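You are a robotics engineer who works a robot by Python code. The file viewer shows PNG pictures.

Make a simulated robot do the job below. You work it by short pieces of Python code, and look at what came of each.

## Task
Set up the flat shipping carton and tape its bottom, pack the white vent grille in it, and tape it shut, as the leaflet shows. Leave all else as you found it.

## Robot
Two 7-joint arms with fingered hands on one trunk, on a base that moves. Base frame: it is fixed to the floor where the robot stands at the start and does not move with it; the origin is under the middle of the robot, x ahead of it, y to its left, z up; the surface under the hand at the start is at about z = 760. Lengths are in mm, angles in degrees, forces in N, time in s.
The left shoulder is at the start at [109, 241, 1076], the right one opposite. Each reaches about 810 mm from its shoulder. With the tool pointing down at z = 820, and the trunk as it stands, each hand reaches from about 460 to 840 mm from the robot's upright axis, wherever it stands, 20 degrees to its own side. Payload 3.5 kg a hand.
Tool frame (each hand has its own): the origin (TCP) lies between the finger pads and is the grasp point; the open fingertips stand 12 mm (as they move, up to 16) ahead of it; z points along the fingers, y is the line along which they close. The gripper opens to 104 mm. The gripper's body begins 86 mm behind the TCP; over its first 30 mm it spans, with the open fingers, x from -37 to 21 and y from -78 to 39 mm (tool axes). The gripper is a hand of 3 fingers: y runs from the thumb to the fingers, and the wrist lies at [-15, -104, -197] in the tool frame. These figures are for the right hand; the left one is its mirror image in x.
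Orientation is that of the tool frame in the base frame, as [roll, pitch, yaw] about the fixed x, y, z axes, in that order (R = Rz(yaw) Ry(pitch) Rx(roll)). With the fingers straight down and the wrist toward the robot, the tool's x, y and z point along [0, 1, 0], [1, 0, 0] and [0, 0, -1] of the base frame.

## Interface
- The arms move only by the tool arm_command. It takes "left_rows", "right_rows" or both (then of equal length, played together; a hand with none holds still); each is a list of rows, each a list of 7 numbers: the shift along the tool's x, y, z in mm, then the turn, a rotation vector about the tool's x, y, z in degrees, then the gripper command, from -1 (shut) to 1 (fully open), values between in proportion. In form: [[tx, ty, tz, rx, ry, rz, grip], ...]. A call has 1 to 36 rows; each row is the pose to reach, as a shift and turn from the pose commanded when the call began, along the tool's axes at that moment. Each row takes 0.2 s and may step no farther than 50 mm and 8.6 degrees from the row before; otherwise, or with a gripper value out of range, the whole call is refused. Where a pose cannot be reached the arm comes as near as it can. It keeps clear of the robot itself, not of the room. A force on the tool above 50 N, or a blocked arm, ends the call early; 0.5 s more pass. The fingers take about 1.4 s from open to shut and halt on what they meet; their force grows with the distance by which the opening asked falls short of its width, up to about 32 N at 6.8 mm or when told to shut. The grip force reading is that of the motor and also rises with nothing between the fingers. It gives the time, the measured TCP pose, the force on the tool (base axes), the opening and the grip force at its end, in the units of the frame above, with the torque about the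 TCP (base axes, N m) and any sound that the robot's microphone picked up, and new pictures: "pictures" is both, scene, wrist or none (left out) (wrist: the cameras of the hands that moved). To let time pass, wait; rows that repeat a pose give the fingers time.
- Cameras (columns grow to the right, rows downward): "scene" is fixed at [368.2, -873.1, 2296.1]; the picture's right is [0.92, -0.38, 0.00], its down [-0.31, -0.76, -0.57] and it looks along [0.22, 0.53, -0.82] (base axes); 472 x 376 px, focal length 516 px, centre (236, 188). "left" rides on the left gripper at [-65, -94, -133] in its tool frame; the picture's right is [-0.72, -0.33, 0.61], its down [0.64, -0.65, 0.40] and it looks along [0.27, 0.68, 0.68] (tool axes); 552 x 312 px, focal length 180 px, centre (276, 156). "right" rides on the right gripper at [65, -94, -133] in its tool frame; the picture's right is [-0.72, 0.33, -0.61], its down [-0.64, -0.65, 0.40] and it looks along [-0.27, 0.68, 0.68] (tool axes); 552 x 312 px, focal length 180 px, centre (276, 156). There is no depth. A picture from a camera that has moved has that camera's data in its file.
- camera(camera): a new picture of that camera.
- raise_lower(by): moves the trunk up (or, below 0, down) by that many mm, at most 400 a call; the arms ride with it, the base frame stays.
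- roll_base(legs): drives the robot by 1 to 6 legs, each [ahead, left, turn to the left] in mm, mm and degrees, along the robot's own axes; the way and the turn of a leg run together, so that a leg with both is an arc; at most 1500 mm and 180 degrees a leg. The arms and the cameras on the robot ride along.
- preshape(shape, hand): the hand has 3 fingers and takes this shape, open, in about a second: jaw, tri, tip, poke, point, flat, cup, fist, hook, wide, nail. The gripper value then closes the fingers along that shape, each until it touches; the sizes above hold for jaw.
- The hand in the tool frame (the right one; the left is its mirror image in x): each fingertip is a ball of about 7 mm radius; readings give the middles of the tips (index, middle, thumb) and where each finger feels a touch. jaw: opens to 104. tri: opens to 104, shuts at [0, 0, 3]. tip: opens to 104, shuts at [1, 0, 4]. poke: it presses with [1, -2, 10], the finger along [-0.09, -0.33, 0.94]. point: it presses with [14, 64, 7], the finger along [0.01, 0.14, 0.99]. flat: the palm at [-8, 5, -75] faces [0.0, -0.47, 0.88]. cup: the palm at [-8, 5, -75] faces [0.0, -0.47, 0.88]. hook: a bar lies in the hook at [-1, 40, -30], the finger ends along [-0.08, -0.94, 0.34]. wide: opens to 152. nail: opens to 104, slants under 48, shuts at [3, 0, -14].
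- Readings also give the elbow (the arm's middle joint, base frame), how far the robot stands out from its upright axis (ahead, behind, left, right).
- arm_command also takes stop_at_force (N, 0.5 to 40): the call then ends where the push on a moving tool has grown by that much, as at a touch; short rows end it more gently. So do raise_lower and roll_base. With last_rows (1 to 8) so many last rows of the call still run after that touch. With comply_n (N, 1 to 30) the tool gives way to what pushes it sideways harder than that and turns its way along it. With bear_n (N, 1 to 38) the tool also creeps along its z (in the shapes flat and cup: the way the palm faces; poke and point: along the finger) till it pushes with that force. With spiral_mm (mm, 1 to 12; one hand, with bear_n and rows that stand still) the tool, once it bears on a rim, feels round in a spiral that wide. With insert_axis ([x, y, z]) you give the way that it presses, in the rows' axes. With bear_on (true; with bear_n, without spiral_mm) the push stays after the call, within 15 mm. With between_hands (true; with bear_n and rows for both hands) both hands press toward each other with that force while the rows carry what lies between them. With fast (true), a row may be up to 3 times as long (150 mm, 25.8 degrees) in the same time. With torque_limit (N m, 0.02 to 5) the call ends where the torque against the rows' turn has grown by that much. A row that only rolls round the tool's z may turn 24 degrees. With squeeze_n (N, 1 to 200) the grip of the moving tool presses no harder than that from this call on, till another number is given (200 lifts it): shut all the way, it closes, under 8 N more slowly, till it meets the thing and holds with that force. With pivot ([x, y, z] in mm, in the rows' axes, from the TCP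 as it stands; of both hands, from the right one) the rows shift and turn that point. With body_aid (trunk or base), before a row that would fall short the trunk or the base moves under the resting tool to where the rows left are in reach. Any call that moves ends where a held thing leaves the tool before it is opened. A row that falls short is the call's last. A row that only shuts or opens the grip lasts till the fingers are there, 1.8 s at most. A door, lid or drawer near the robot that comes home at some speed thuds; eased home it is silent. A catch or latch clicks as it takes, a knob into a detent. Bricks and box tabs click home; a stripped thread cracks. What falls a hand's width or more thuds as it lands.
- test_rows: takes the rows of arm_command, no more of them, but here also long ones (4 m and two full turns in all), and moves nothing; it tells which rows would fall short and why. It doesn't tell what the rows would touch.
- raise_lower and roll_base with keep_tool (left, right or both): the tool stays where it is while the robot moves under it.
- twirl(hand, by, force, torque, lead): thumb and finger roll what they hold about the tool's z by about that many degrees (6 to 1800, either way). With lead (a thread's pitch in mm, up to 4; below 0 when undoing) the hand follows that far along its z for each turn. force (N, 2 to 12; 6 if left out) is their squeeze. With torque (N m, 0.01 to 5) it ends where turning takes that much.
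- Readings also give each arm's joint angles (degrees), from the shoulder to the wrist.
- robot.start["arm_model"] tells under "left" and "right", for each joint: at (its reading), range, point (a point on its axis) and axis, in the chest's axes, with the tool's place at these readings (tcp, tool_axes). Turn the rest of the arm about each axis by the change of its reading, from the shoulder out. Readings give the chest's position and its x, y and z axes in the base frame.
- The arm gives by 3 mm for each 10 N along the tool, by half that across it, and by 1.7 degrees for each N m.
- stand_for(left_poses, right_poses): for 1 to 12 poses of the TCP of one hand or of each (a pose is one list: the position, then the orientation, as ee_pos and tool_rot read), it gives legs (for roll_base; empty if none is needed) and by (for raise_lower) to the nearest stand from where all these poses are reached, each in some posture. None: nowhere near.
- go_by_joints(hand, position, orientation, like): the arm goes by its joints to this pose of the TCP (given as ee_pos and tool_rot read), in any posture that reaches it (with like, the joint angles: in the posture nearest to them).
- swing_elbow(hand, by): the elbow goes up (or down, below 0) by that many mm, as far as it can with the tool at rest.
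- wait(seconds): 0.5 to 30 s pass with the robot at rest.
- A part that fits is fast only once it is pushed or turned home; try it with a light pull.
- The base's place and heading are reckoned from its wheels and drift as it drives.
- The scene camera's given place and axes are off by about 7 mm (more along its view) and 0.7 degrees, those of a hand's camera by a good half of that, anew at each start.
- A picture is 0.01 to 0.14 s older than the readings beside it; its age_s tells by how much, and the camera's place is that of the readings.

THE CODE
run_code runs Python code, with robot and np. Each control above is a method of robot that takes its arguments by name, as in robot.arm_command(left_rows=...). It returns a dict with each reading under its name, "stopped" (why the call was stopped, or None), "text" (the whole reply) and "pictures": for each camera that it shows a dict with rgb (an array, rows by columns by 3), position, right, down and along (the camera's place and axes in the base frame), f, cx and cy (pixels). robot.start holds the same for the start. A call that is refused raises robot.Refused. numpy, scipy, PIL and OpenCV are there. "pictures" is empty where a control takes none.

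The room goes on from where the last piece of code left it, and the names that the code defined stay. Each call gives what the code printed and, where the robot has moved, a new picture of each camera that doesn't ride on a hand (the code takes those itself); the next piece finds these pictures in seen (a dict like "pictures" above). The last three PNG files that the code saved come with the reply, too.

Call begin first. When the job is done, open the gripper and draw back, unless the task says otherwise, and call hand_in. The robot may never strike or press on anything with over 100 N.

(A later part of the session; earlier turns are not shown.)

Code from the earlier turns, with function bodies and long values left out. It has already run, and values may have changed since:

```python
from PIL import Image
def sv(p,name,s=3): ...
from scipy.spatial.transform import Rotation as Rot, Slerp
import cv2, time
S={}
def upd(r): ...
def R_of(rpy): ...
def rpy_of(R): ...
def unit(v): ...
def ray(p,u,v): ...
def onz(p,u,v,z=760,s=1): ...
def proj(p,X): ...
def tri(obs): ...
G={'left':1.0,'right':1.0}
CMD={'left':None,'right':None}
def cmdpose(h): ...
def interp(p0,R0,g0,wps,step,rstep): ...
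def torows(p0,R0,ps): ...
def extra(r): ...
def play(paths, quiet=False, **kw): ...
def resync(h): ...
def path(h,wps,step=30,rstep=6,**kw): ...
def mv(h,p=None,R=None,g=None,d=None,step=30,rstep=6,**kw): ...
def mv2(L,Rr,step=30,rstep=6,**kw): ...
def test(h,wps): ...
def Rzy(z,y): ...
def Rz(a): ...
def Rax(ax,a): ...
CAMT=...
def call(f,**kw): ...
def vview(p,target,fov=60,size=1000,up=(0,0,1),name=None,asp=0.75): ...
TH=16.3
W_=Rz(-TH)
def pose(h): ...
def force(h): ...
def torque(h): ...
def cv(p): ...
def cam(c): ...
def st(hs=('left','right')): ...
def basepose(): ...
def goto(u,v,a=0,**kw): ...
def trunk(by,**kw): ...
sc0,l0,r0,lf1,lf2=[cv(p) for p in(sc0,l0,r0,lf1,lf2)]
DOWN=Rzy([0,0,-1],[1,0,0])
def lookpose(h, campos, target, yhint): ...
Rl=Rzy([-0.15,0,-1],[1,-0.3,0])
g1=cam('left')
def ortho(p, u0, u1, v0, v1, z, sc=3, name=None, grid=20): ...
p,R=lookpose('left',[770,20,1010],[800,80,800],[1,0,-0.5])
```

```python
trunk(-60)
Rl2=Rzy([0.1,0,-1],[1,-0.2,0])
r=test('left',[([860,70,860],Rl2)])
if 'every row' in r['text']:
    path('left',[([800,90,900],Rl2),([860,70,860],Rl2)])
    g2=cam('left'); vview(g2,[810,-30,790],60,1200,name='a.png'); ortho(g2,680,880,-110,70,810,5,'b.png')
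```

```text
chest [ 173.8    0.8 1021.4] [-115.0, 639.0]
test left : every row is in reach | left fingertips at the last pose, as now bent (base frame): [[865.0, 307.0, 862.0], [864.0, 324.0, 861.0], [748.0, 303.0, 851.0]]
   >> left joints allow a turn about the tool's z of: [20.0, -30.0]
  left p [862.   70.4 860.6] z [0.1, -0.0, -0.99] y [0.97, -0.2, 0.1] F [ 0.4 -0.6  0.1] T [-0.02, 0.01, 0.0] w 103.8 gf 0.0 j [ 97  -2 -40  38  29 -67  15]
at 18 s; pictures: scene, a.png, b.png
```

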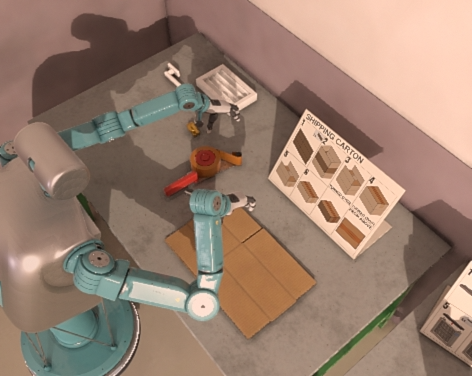

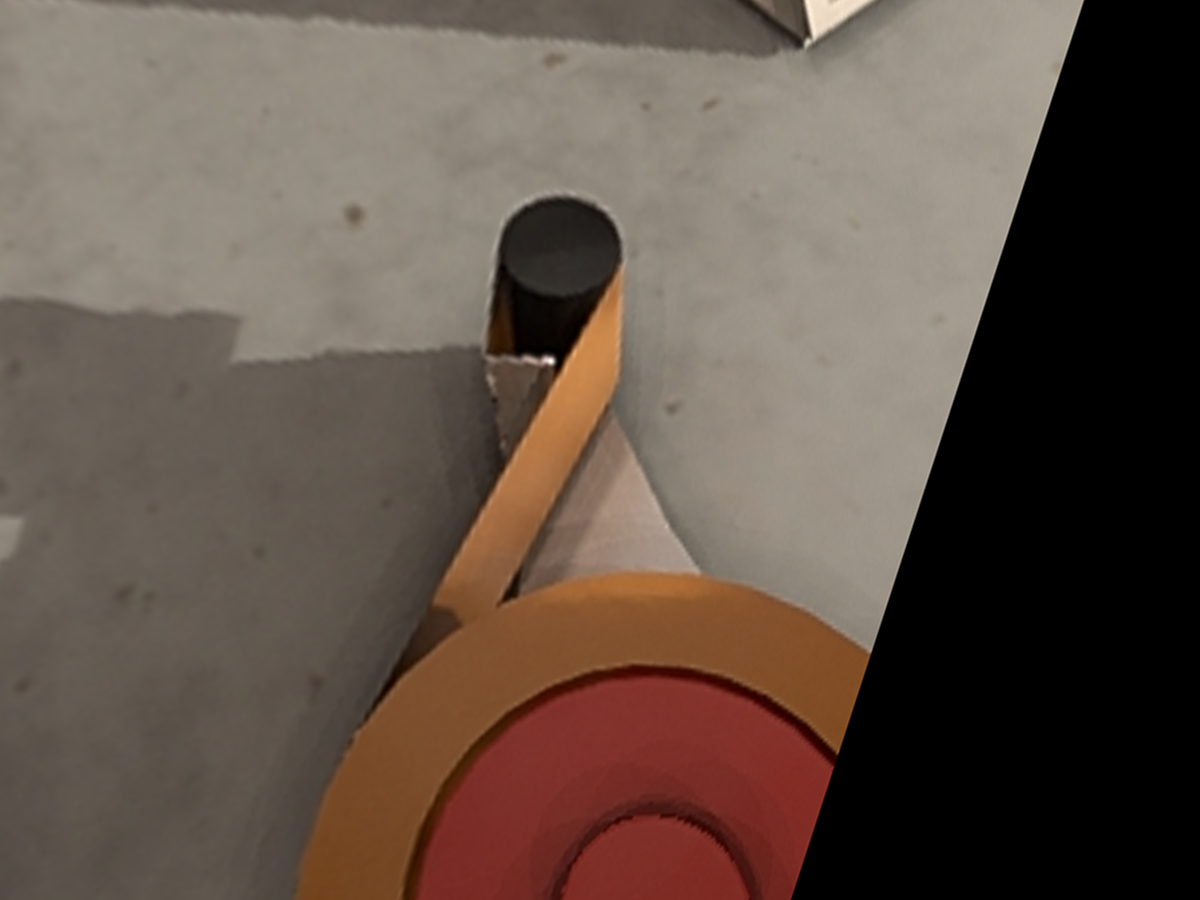

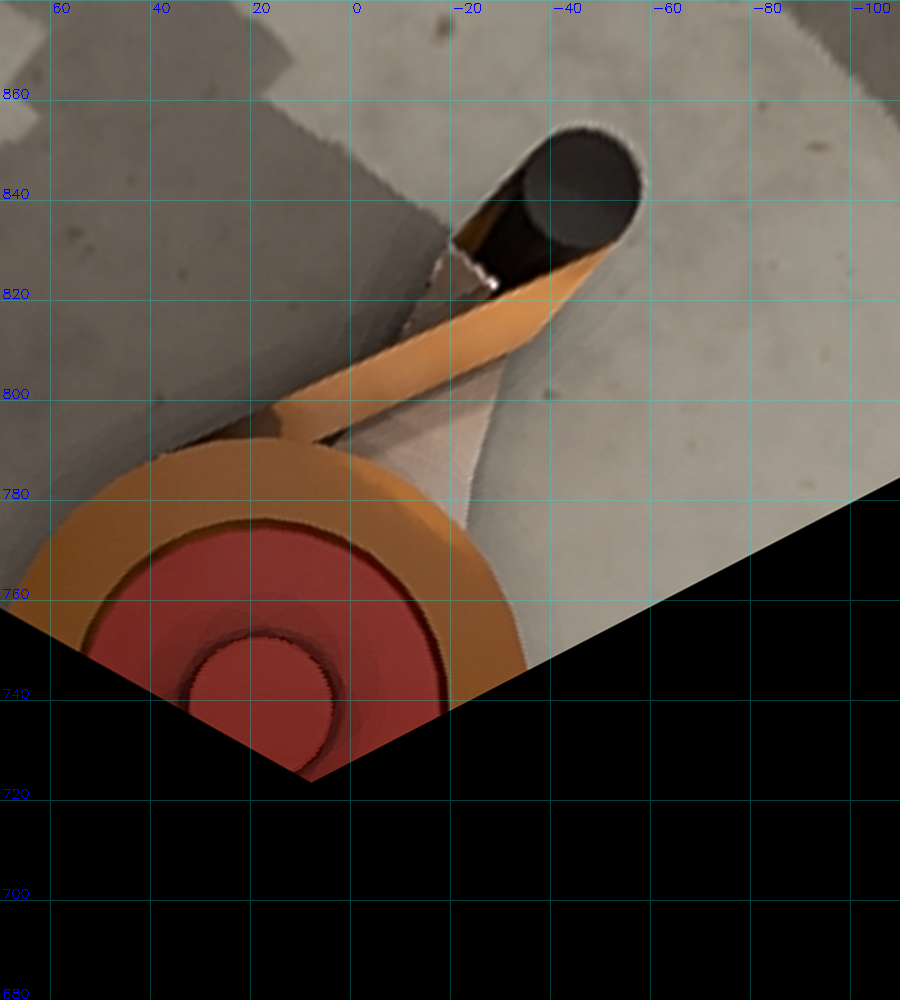

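```python
Rl3=Rzy([0.35,-0.35,-0.85],[0.6,-0.8,0.3])
r=test('left',[([870,20,860],Rl3)])
if 'every row' in r['text']:
    path('left',[([870,20,860],Rl3)])
    g3=cam('left'); vview(g3,[820,-30,790],50,1200,name='a.png'); sv(g3,'b.png',2); print(g3['position'])
```

```text
test left : every row is in reach | left fingertips at the last pose, as now bent (base frame): [[867.0, 226.0, 885.0], [878.0, 239.0, 886.0], [791.0, 293.0, 828.0]]
   >> left joints allow a turn about the tool's z of: [0.0, -110.0]
  left p [870.7  18.7 859.5] z [0.36, -0.36, -0.86] y [0.5, -0.7, 0.5] F [-0.3  0.9 -0.3] T [0.01, 0.05, 0.02] w 103.8 gf 0.1 j [ 90   1 -28  34  72 -49 -53]
[723.8  93.9 922. ]
at 20 s; pictures: scene, a.png, b.png
```

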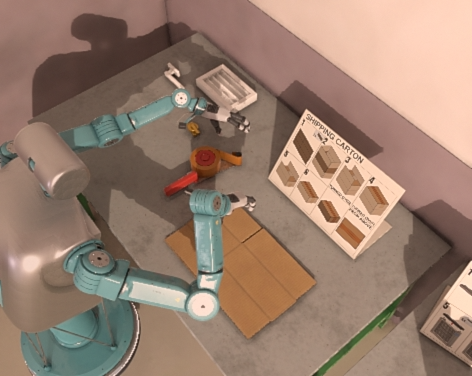

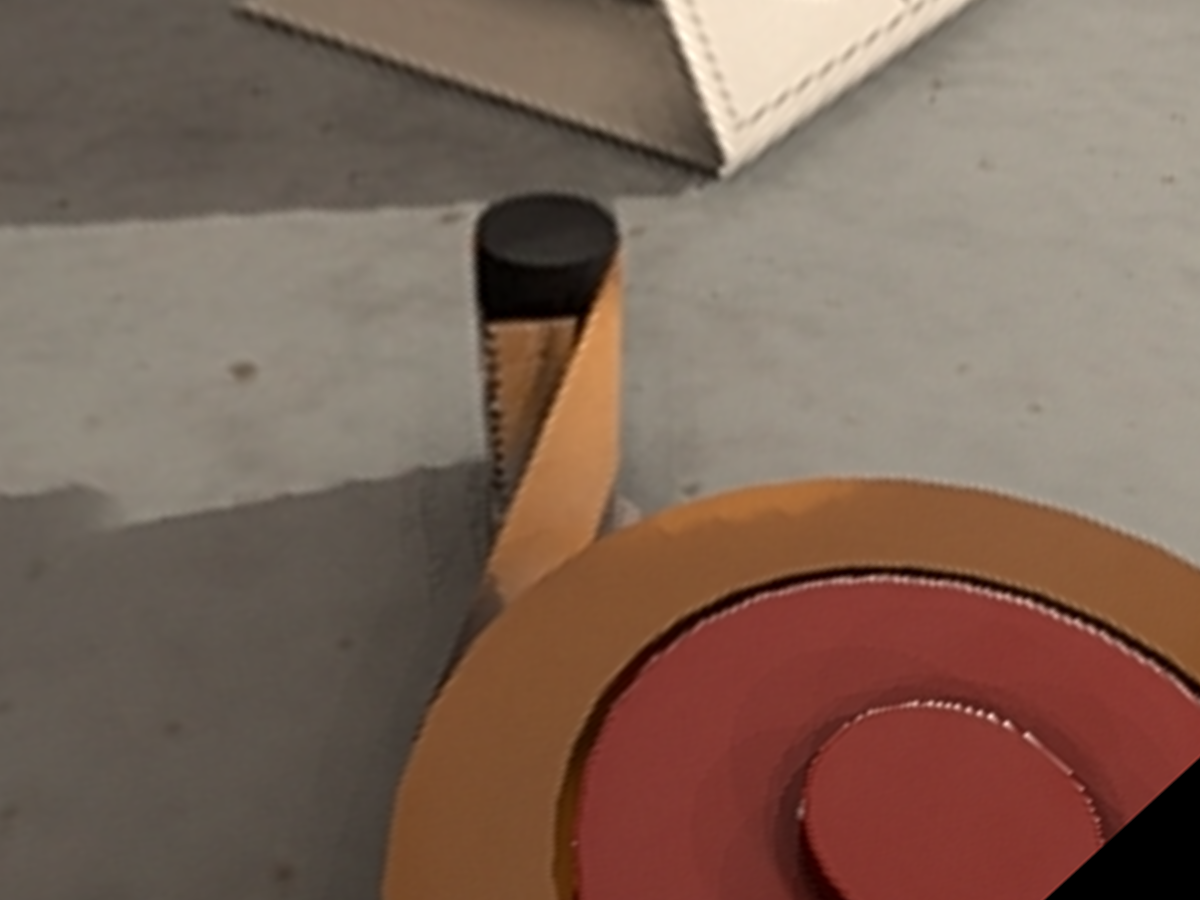

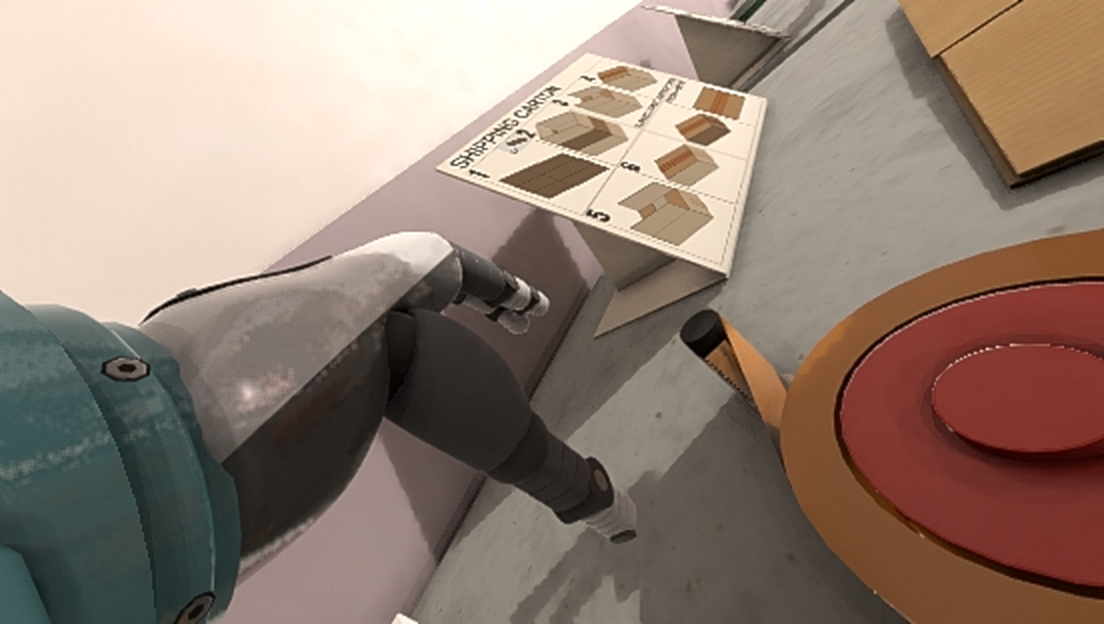

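```python
path('left',[([820,100,920],Rzy([0.1,0,-1],[1,-0.2,0])),([640,130,920],Rzy([0.0,0,-1],[1,-0.2,0]))])
g4=cam('left'); ortho(g4,520,880,-110,110,797,3.5,'a.png')
r=test('left',[([860,400,930],Rzy([0.2,0,-1],[1,0,0]))])
path('left',[([860,400,930],Rzy([0.2,0,-1],[1,0,0]))])
g5=cam('left'); vview(g5,[1030,290,780],60,1200,name='b.png')
```

```text
>> left joints allow a turn about the tool's z of: [140.0, -150.0]
  left p [640.8 130.5 919.6] z [0.01, -0.0, -1.0] y [0.98, -0.19, 0.01] F [ 0.1  0.2 -0.1] T [-0.03, 0.02, 0.02] w 103.8 gf 0.1 j [  89   29  -44  113   51 -107   47]
test left : every row is in reach | left fingertips at the last pose, as now bent (base frame): [[771.0, 635.0, 937.0], [768.0, 652.0, 936.0], [659.0, 609.0, 915.0]]
   >> left joints allow a turn about the tool's z of: [10.0, -60.0]
  left p [861.1 398.5 929.2] z [0.2, -0.0, -0.98] y [0.98, -0.0, 0.2] F [ 0.3 -0.1 -0.5] T [-0.03, 0.05, 0.0] w 103.8 gf 0.1 j [102  32 -40  42  50 -66  -2]
at 27 s; pictures: scene, a.png, b.png
```

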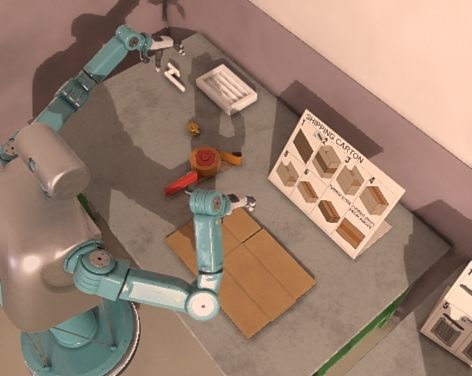

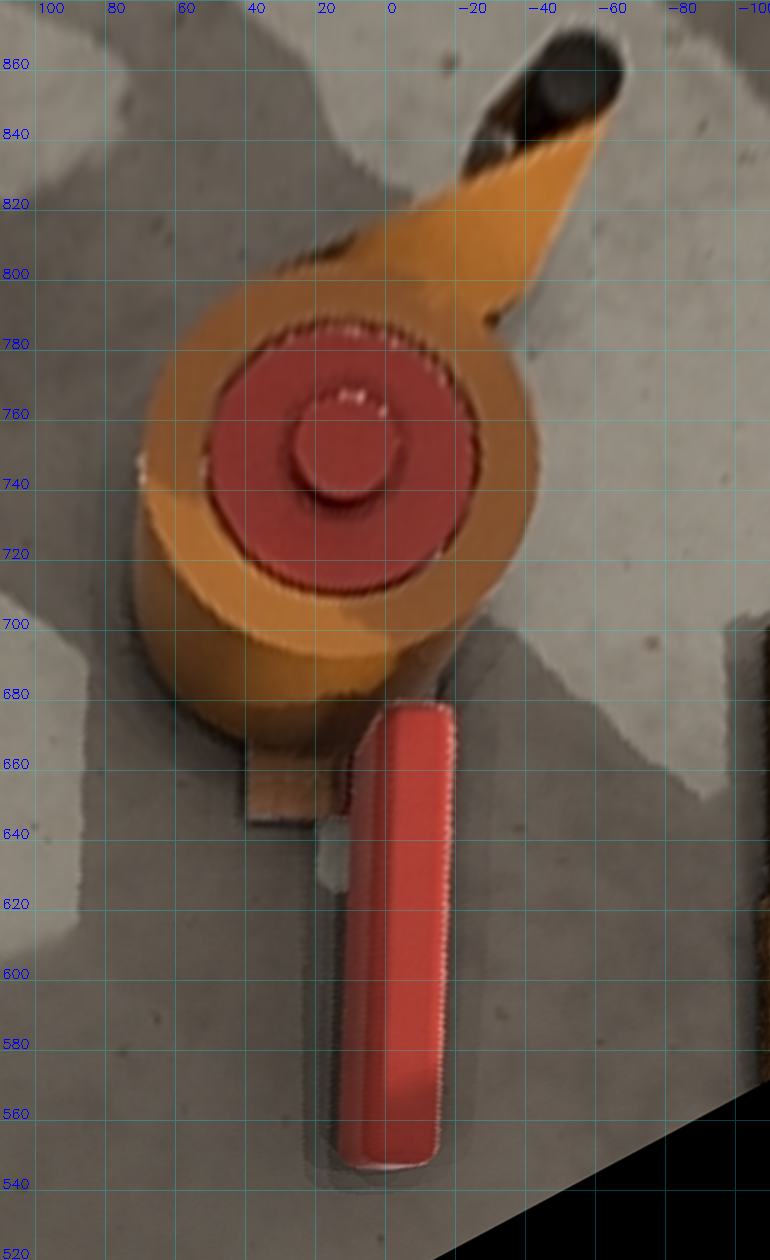

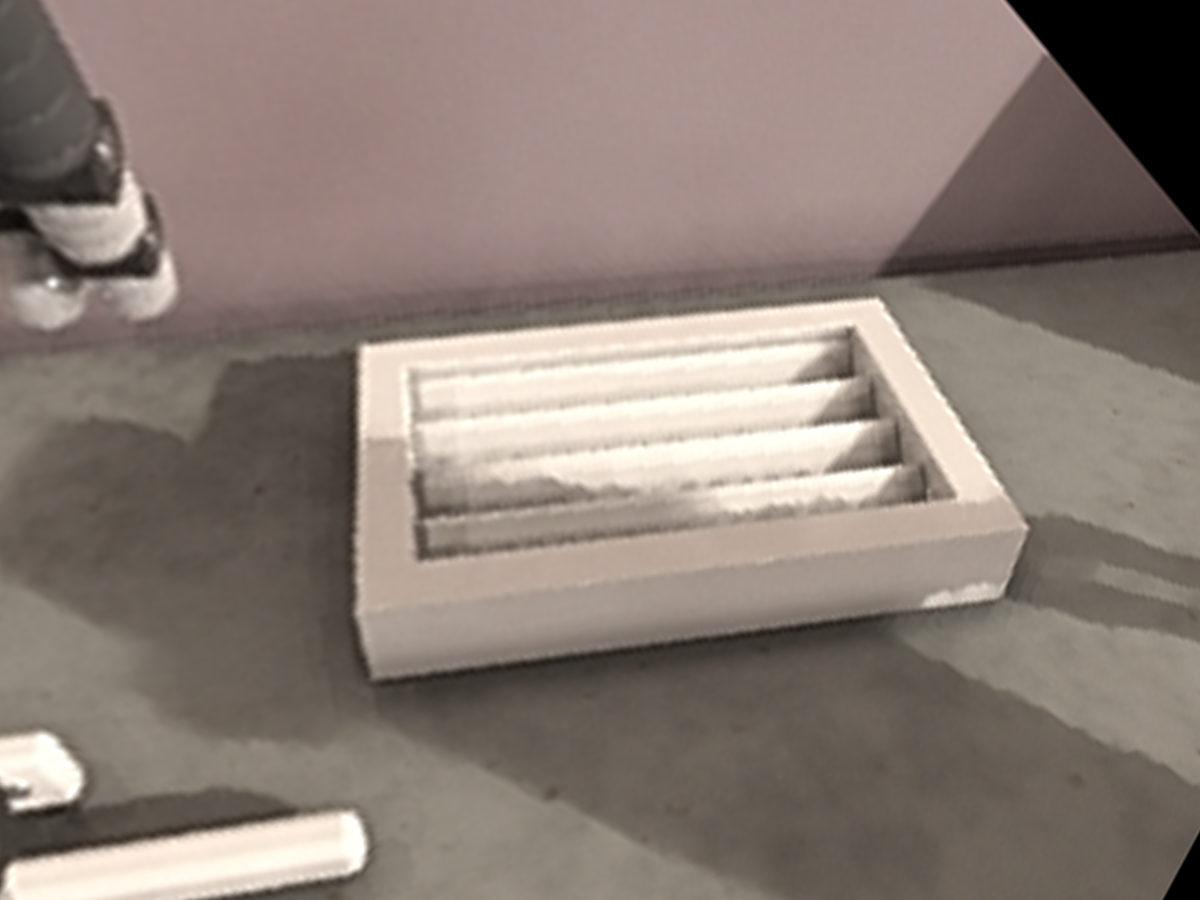

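```python
mv('left',[620,300,960],DOWN)
goto(-100,-340,0)
st()
Rr=Rzy([0.45,0.0,-0.85],[1,0.2,0])
test('right',[([440,-520,860],Rr)])
```

```text
>> left joints allow a turn about the tool's z of: [130.0, -140.0]
  left p [621.7 300.4 958.2] z [0.0, -0.0, -1.0] y [1.0, -0.01, 0.0] F [-0.1  0.1  0.2] T [0.0, 0.0, 0.0] w 103.8 gf 0.0 j [  91   56  -38  115   66 -103   43]
base [-109.5 -353.1   -0.7]
  left p [458.7 -59.2 957.2] z [0.0, -0.0, -1.0] y [1.0, -0.01, 0.0] F [ 0.4 -0.2  0. ] T [0.0, 0.01, 0.01] w 103.8 gf 0.1 j [  91   56  -38  115   66 -103   43]
  right p [ 451.  -658.5  942.1] z [-0.0, 0.0, -1.0] y [1.0, -0.01, -0.0] F [ 0.2 -0.6  0.1] T [0.02, 0.04, 0.05] w 103.9 gf 0.0 j [  79   47  -22  116   57 -112   37]
test right : every row is in reach | right fingertips at the last pose, as now bent (base frame): [[611.0, -343.0, 882.0], [620.0, -357.0, 883.0], [524.0, -401.0, 830.0]]
at 32 s; pictures: scene
```

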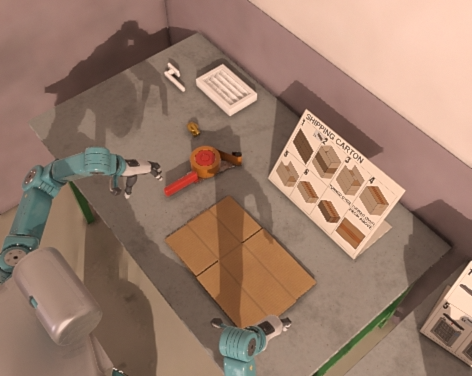

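```python
AM=robot.start['arm_model']
def chest():
    return W_@np.array(S['chest position'],float), W_@np.array(S['chest axes'],float).T
def fk_c(h,q,full=False):
    m=AM[h]; R=np.eye(3); t=np.zeros(3); pts=[];axs=[]
    for i in range(7):
        a=unit(m['axis'][i]); p=np.array(m['point'][i])
        pts.append(R@p+t); axs.append(R@a)
        Ri=Rot.from_rotvec(a*np.radians(q[i]-m['at'][i])).as_matrix()
        t=R@(p-Ri@p)+t; R=R@Ri
    T=R@np.array(m['tcp'])+t; RR=R@np.array(m['tool_axes']).T
    return (T,RR,np.array(pts),np.array(axs)) if full else (T,RR)
def fk(h,q,ch=None):
    c,C=ch or chest(); T,RR,pts,ax=fk_c(h,q,True); return c+C@T,C@RR,c+pts@C.T
def ik(h,p,R,q0=None,ch=None,it=80,mid=0.0):
    c,C=ch or chest(); pt=C.T@(np.array(p,float)-c); Rt=C.T@R
    q=np.array(q0 if q0 is not None else S[h+'_joint angles'],float); rg=np.array(AM[h]['range']); lo=rg[:,0]+2;hi=rg[:,1]-2; qm=rg.mean(1); hw=(rg[:,1]-rg[:,0])/2
    for k in range(it):
        T,RR,pts,ax=fk_c(h,q,True)
        e=np.r_[(pt-T)/300,Rot.from_matrix(Rt@RR.T).as_rotvec()]
        J=np.vstack([np.cross(ax,T-pts).T/300,ax.T])
        free=np.ones(7)
        for _ in range(3):
            Jf=J*free; P=Jf.T@np.linalg.inv(Jf@Jf.T+1e-3*np.eye(6)); dq=P@e
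            if mid and k<it-15: dq+=(np.eye(7)*free-P@Jf)@(-mid*((q-qm)/hw)**7)
            bad=((q<=lo+1e-6)&(dq<0))|((q>=hi-1e-6)&(dq>0))
            if not (bad&(free>0)).any(): break
            free[bad]=0
        dq=np.degrees(dq); m=np.abs(dq).max()
        if m>15: dq*=15/m
        q=np.clip(q+dq,lo,hi)
        if np.linalg.norm(e)<1e-3 and (not mid or k>25): break
    T,RR=fk_c(h,q)
    return q,float(np.linalg.norm(pt-T)),float(np.degrees(np.linalg.norm(Rot.from_matrix(Rt@RR.T).as_rotvec())))
for h in('left','right'):
    p,R,pts=fk(h,S[h+'_joint angles']); print(p,pose(h)[0],pts)
Rr=Rzy([0.7,0.0,-0.7],[1,0,1])
r=test('right',[([520,-470,850],Rr)])
if 'every row' in r['text']:
    path('right',[([500,-500,900],Rr),([520,-470,850],Rr)])
    k1=cam('right'); vview(k1,[460,-330,763],90,1500,name='a.png',asp=0.6); print(k1['position'])
```

```text
[459.3 -58.6 957.9] [458.7 -59.2 957.2] [[  29.5 -179.1 1013.8]
 [  30.2 -112.1 1013.9]
 [  79.2  -37.6  998.6]
 [ 214.3  126.3  980.4]
 [ 274.7   84.2 1038.2]
 [ 354.6  -41.7 1154.8]
 [ 387.8  -42.2 1111. ]]
[ 451.5 -657.2  941.2] [ 451.  -658.5  942.1] [[  25.9 -526.1 1013.7]
 [  25.2 -593.1 1013.7]
 [  77.9 -659.8  982.7]
 [ 221.1 -808.5  929.9]
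 [ 277.8 -775.5  996.5]
 [ 347.6 -671.8 1138.7]
 [ 380.5 -672.  1094.7]]
test right : every row is in reach | right fingertips at the last pose, as now bent (base frame): [[670.0, -286.0, 888.0], [677.0, -302.0, 888.0], [592.0, -315.0, 806.0]]
   >> right joints allow a turn about the tool's z of: [100.0, -310.0]
  right p [ 520.  -469.   847.5] z [0.7, -0.0, -0.71] y [0.71, -0.0, 0.7] F [ 0.2  0.6 -0.7] T [-0.01, -0.01, 0.02] w 103.9 gf 0.1 j [ 59  30 -57 125 -20 -79  64]
[ 359.5 -402.6  875.5]
at 35 s; pictures: scene, a.png
```

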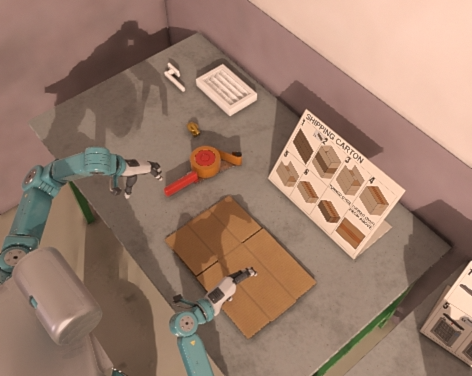

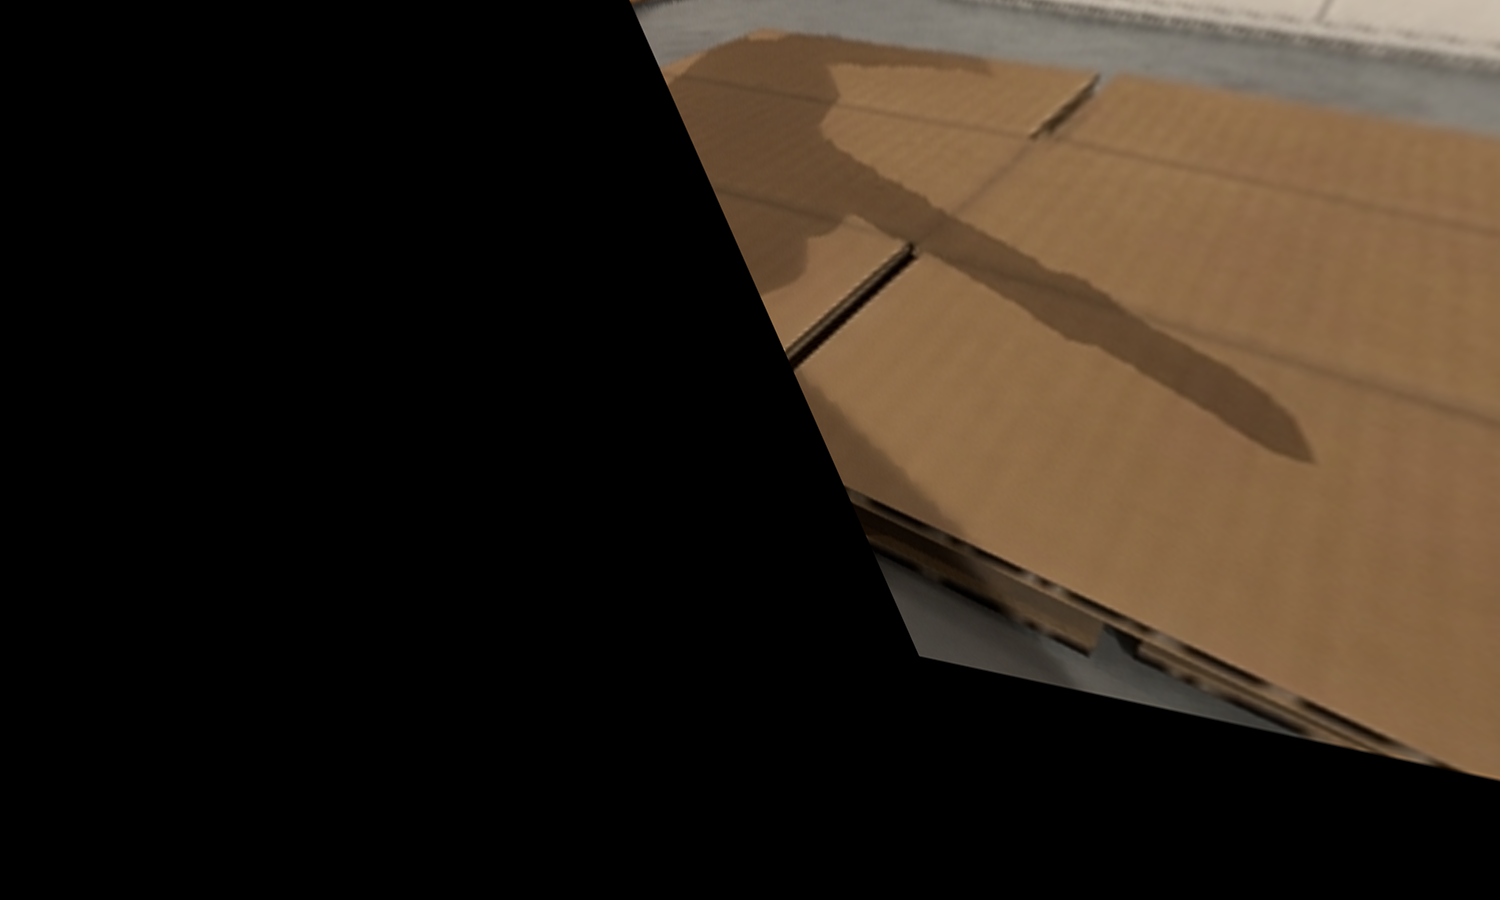

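```python
Rr=Rz(25)@Rzy([0.55,0.0,-0.83],[1,0,1])
r=test('right',[([440,-370,820],Rr)])
if 'every row' in r['text']:
    path('right',[([440,-370,820],Rr)])
    k2=cam('right'); vview(k2,[460,-330,763],100,1600,name='a.png',asp=0.5); print(k2['position'])
```

```text
test right : every row is in reach | right fingertips at the last pose, as now bent (base frame): [[560.0, -193.0, 848.0], [572.0, -205.0, 848.0], [490.0, -262.0, 784.0]]
   >> right joints allow a turn about the tool's z of: [80.0, -320.0]
  right p [ 439.7 -368.9  818. ] z [0.5, 0.23, -0.83] y [0.76, 0.35, 0.55] F [-0.3  0.4 -0.2] T [0.01, -0.02, -0.01] w 103.9 gf 0.0 j [ 62  29 -63 132   0 -73  55]
[ 273.9 -373.8  876.6]
at 36 s; pictures: scene, a.png
```

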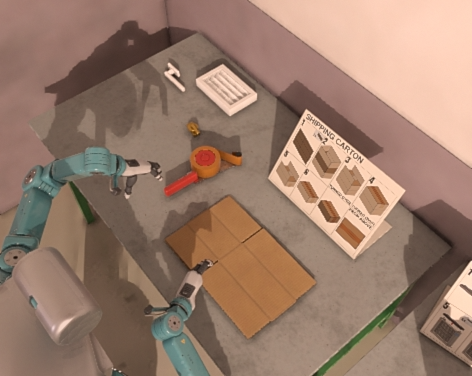

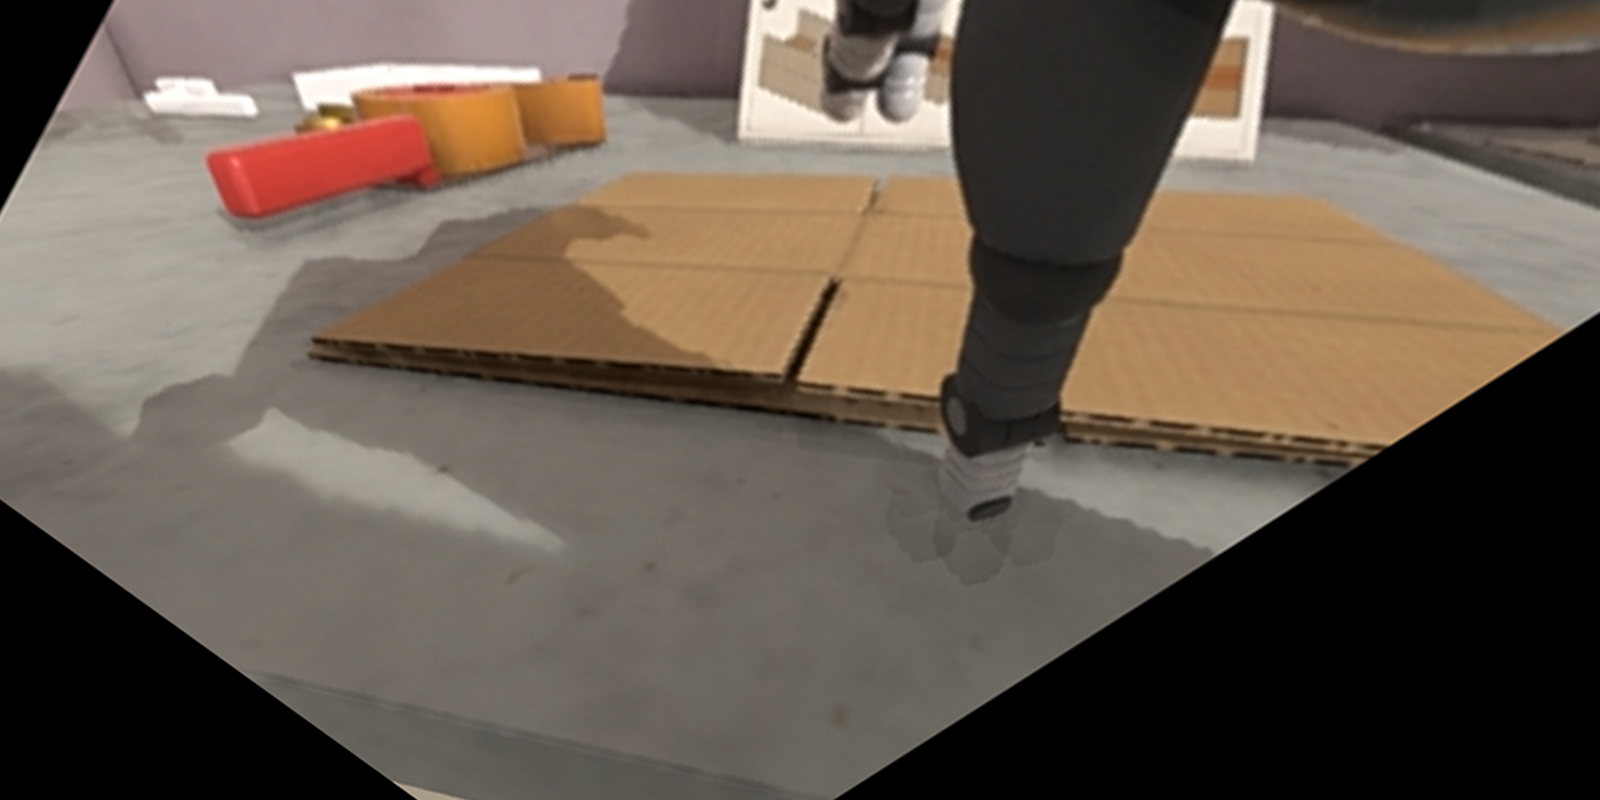

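```python
mv('right',[460,-440,930],Rzy([0.5,0,-0.86],[1,0,1]))
Rl=Rz(-80)@Rzy([0.55,0.0,-0.83],[1,0,1])
for pp in ([520,-230,900],[560,-260,900]):
    print(ik('left',pp,Rl))
r=test('left',[([540,-250,900],Rl)])
```

```text
>> right joints allow a turn about the tool's z of: [0.0, -260.0]
  right p [ 459.7 -438.3  929.2] z [0.5, -0.0, -0.87] y [0.87, 0.0, 0.5] F [ 0.3 -0.4  1. ] T [-0.01, 0.01, 0.01] w 103.9 gf 0.2 j [  77   19  -51  133    5 -112   55]
(array([ 74.8,  34.4, -30.8,  81.5, 108.1, -73. , -50.5]), 0.00017303047053695723, 2.564758394616053e-05)
(array([ 81.2,  26.1, -33.6,  68.1, 105.4, -73.7, -55. ]), 0.0009206481250379828, 0.000124506140762942)
test left : every row is in reach | left fingertips at the last pose, as now bent (base frame): [[604.0, -135.0, 930.0], [620.0, -129.0, 930.0], [566.0, -44.0, 866.0]]
at 38 s; pictures: scene
```

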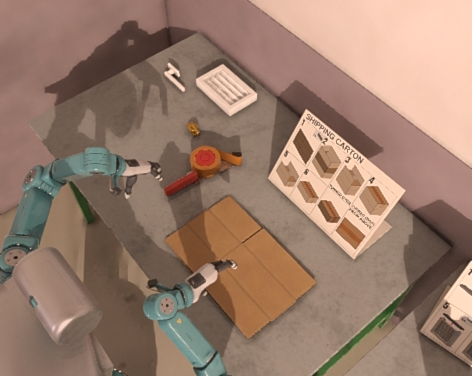

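```python
def grip(h,g,**kw):
    p,R=cmdpose(h); return play({h:[(p,R,g)]},quiet=True,**kw)
def shape(h,s):
    call('preshape',shape=s,hand=h); G[h]=1.0
mv('left',[540,-290,880],Rl)
def tile(ims,n,name):
    while len(ims)%n: ims.append(np.zeros_like(ims[0]))
    Image.fromarray(np.vstack([np.hstack(ims[i:i+n]) for i in range(0,len(ims),n)])).save(name)
ims=[]
pr,Rr=pose('right')
for s,gs in [('jaw',[1,-0.5]),('hook',[1,0,-1]),('flat',[1]),('cup',[1,-1]),('fist',[1,-1]),('nail',[-0.5]),('poke',[1])]:
    shape('right',s)
    for g in gs:
        if g!=1: grip('right',g)
        q=vview(cam('left'),pr+Rr@np.array([0,10,-55]),55,450,up=-Rr[:,2],asp=1)
        im=q['rgb'].copy(); cv2.putText(im,f'{s} {g}',(5,20),0,0.7,(0,0,255),2)
        for y in range(-60,121,20):
            for z in range(-120,21,20):
                a=proj(q,pr+Rr@np.array([0,y,z])); cv2.circle(im,(int(a[0]),int(a[1])),3 if (y==0 and z==0) else 1,(255,255,0),-1)
        ims.append(im); print(s,g,S['right_fingertips'],S['right_gripper_width'])
tile(ims,4,'a.png')
shape('right','jaw')
```

```text
>> left joints allow a turn about the tool's z of: [60.0, -220.0]
  left p [ 538.4 -289.   880.6] z [0.09, -0.54, -0.83] y [0.14, -0.82, 0.55] F [-0.1  0.5  0. ] T [0.03, -0.02, 0.04] w 103.8 gf 0.0 j [ 76  25 -32  76 101 -70 -51]
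jaw 1 [[5.6, 58.0, 2.8], [-10.5, 59.0, 3.5], [0.2, -58.5, 2.6]] 103.9
   >> right joints allow a turn about the tool's z of: [0.0, -260.0]
jaw -0.5 [[5.8, 19.6, 4.5], [-11.4, 19.9, 4.6], [-0.3, -21.3, 3.2]] 25.5
hook 1 [[8.4, 34.3, -15.3], [-11.0, 39.6, -6.6], [49.5, 48.5, -42.3]] 39.7
   >> right joints allow a turn about the tool's z of: [0.0, -260.0]
hook 0 [[7.3, 10.6, -32.6], [-11.1, 11.9, -28.9], [47.8, 48.8, -42.0]] 19.9
   >> right joints allow a turn about the tool's z of: [0.0, -260.0]
hook -1 [[7.8, 4.4, -57.3], [-10.3, 3.3, -54.8], [41.1, 51.3, -42.3]] 0.3
flat 1 [[11.4, 90.4, -17.9], [-11.1, 100.1, -12.9], [40.0, 55.7, -45.8]] 96.1
cup 1 [[19.2, 99.2, -28.9], [-10.0, 109.8, -23.6], [52.3, 43.5, -35.9]] 59.2
   >> right joints allow a turn about the tool's z of: [0.0, -260.0]
cup -1 [[11.0, 41.7, 2.3], [-10.1, 34.9, 8.4], [53.9, 41.0, -35.3]] 0.0
fist 1 [[5.3, -6.1, -54.2], [-10.5, -8.2, -52.7], [20.9, 21.3, -20.1]] 0.0
   >> right joints allow a turn about the tool's z of: [0.0, -260.0]
fist -1 [[4.7, -3.9, -58.1], [-9.6, -6.8, -58.3], [20.8, 18.0, -19.8]] 0.0
   >> right joints allow a turn about the tool's z of: [0.0, -260.0]
nail -0.5 [[1.7, 20.1, -12.5], [-8.6, -3.8, -46.8], [1.6, -20.1, -14.9]] 25.0
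poke 1 [[0.5, 5.9, 5.8], [-8.5, -2.8, -44.7], [10.5, 1.5, -37.8]] 0.0
at 62 s; pictures: scene, a.png
```

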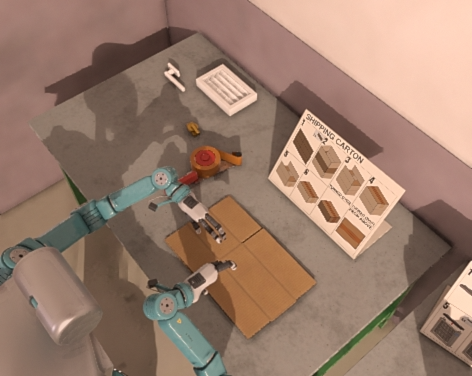

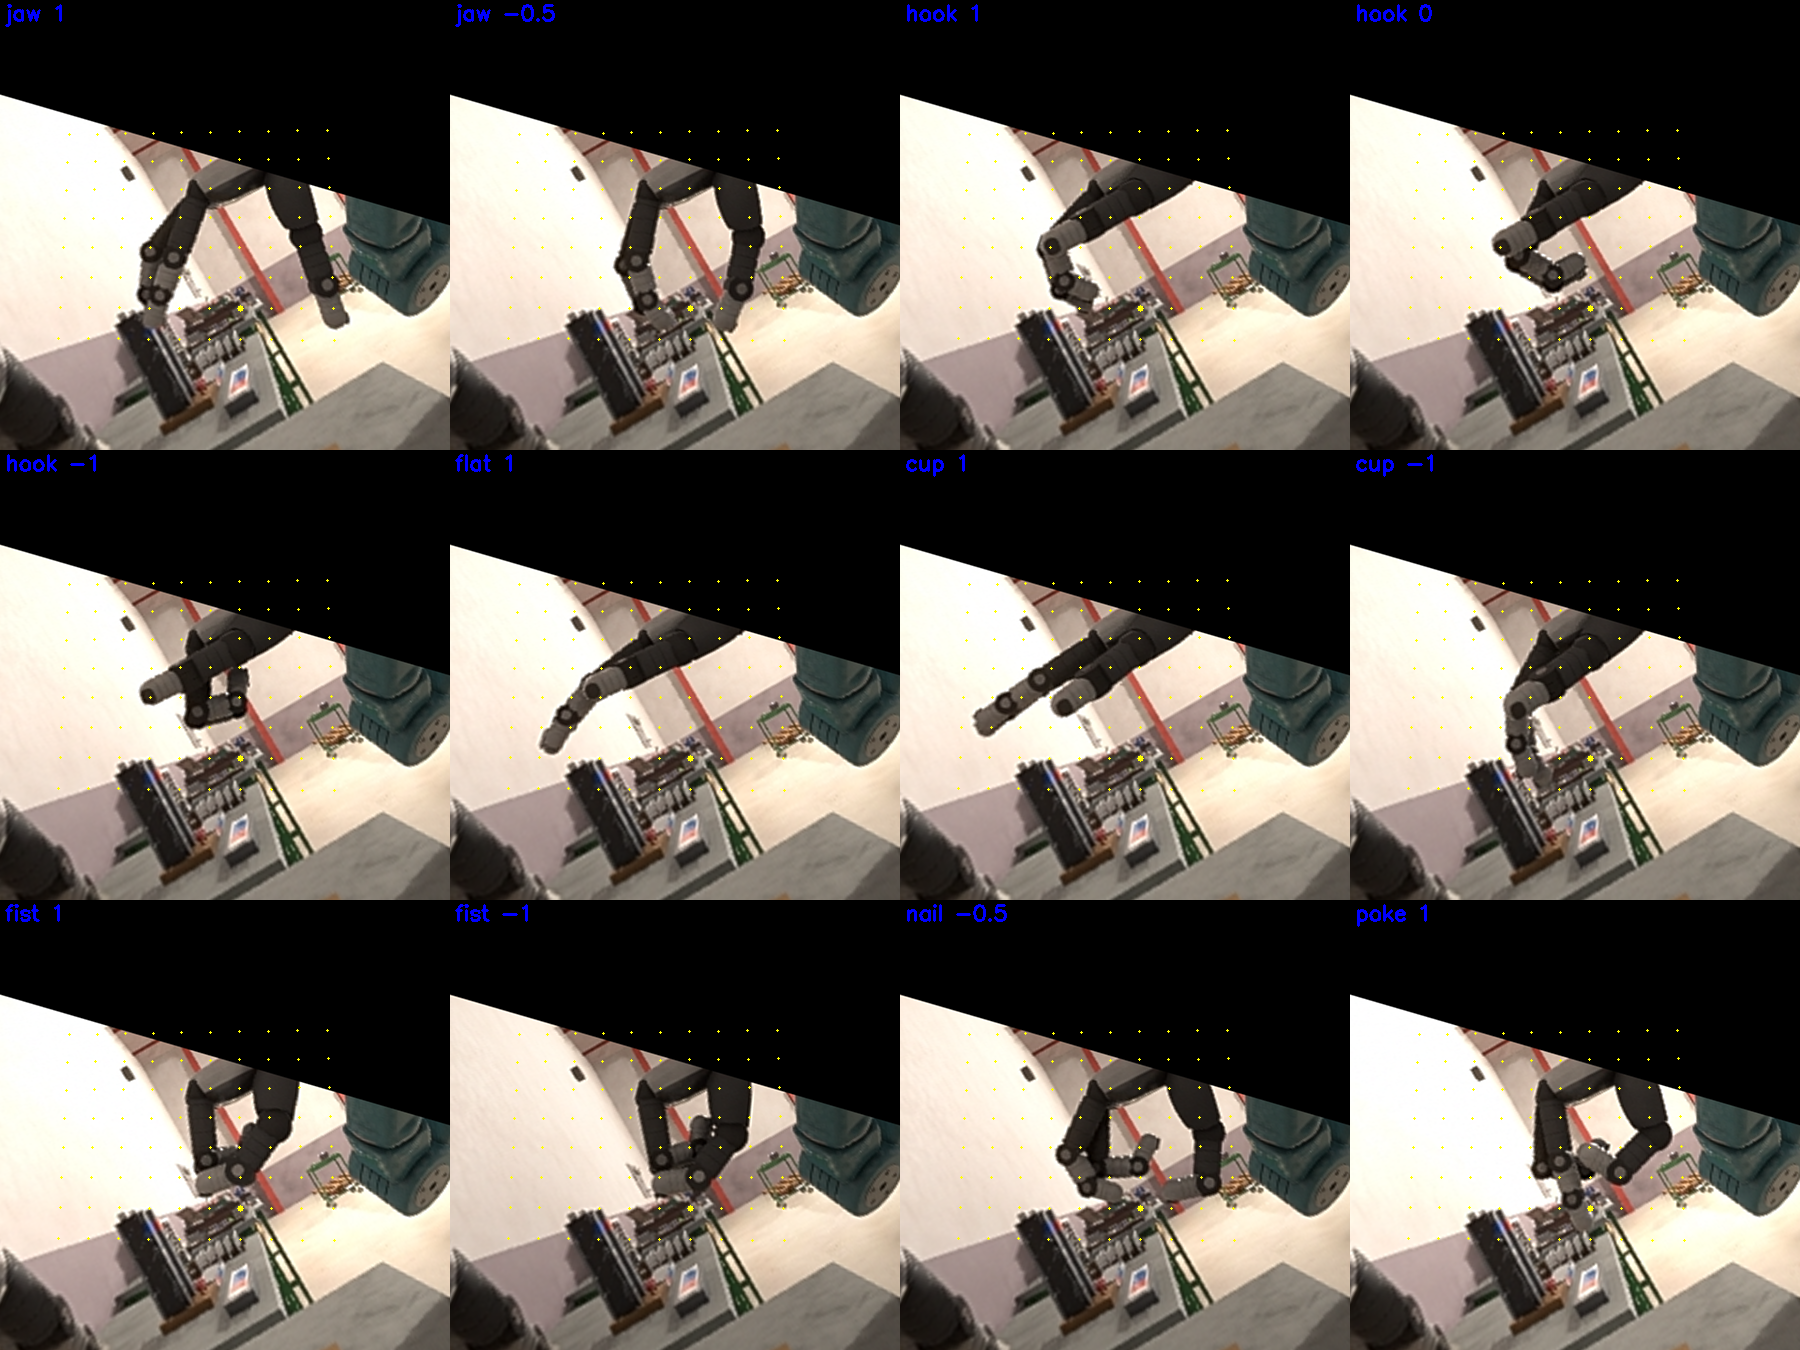

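```python
FT=unit([0,0.88,0.47]); NT=unit([0,-0.47,0.88])
def Rflat(f,n):
    f=unit(f); n=np.array(n,float); n=unit(n-f*(n@f))
    return np.stack([f,n,np.cross(f,n)],1)@np.stack([FT,NT,np.cross(FT,NT)],1).T
def tips(h):
    p,R=pose(h); return p+np.array(S[h+'_fingertips'])@R.T
MID={'right':np.array([-11.1,100.1,-12.9]),'left':np.array([11.1,100.1,-12.9])}
def at(pt,R,off): return np.array(pt,float)-R@np.array(off,float)
path('left',[([500,-150,950],Rz(-30)@DOWN)])
mv('right',[500,-560,950],Rz(30)@DOWN)
kl=cam('left');kr=cam('right')
ortho(kl,420,780,-600,-80,769,2.5,'a.png'); ortho(kr,420,780,-600,-80,769,2.5,'b.png')
for al in(15,30,45):
  for h,s,v in(('left',-1,-113),('right',1,-567)):
    R=Rflat([np.tan(np.radians(al)),s*0.36,-1],[0,s,0]); p=at([600,v,768],R,MID[h])
    print(al,h,p,ik(h,p,R,mid=0.3))
```

```text
>> left joints allow a turn about the tool's z of: [90.0, -150.0]
  left p [ 498.5 -147.6  950.6] z [-0.0, -0.0, -1.0] y [0.87, -0.5, -0.0] F [0.4 0.3 0.8] T [-0.01, 0.02, -0.03] w 103.8 gf 0.0 j [ 95  44 -44 102  73 -93  19]
   >> right joints allow a turn about the tool's z of: [150.0, -90.0]
  right p [ 499.3 -558.7  949.4] z [-0.0, 0.0, -1.0] y [0.87, 0.5, 0.0] F [-0.4 -0.1 -0.9] T [0.03, -0.04, -0.01] w 97.6 gf 0.1 j [  88   34  -30  101   64 -102   14]
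15 left [ 585.6 -141.3  864.5] (array([ 83.9,  39.2, -42.7,  61.4,  98.3, -84. ,  97.6]), 0.006814406611724198, 0.002333298078701268)
15 right [ 585.6 -538.7  864.5] (array([ 80.7,  31.7, -32.8,  62.2,  88.1, -88. , 100.4]), 0.016768698980317156, 0.003467700995304974)
30 left [ 561.7 -144.4  856.6] (array([ 68.7,  45.6, -32.5,  83.1,  91.4, -71.9,  97.1]), 0.0028330320851927297, 0.0008077424921744776)
30 right [ 561.7 -535.6  856.6] (array([ 65.1,  34.1, -21. ,  83.8,  78.9, -80.5,  99.1]), 0.011018922153319089, 0.0017024050413970721)
45 left [ 541.3 -149.4  842.4] (array([ 54. ,  49.6, -25.9,  98.4,  83.1, -56.9,  94.8]), 0.0015528059901986585, 0.000389537466128887)
45 right [ 541.3 -530.6  842.4] (array([ 50. ,  31.1, -10.4,  99. ,  67.7, -73.1,  93.3]), 0.004936475914046996, 0.0006889654757972385)
at 68 s; pictures: scene, a.png, b.png
```

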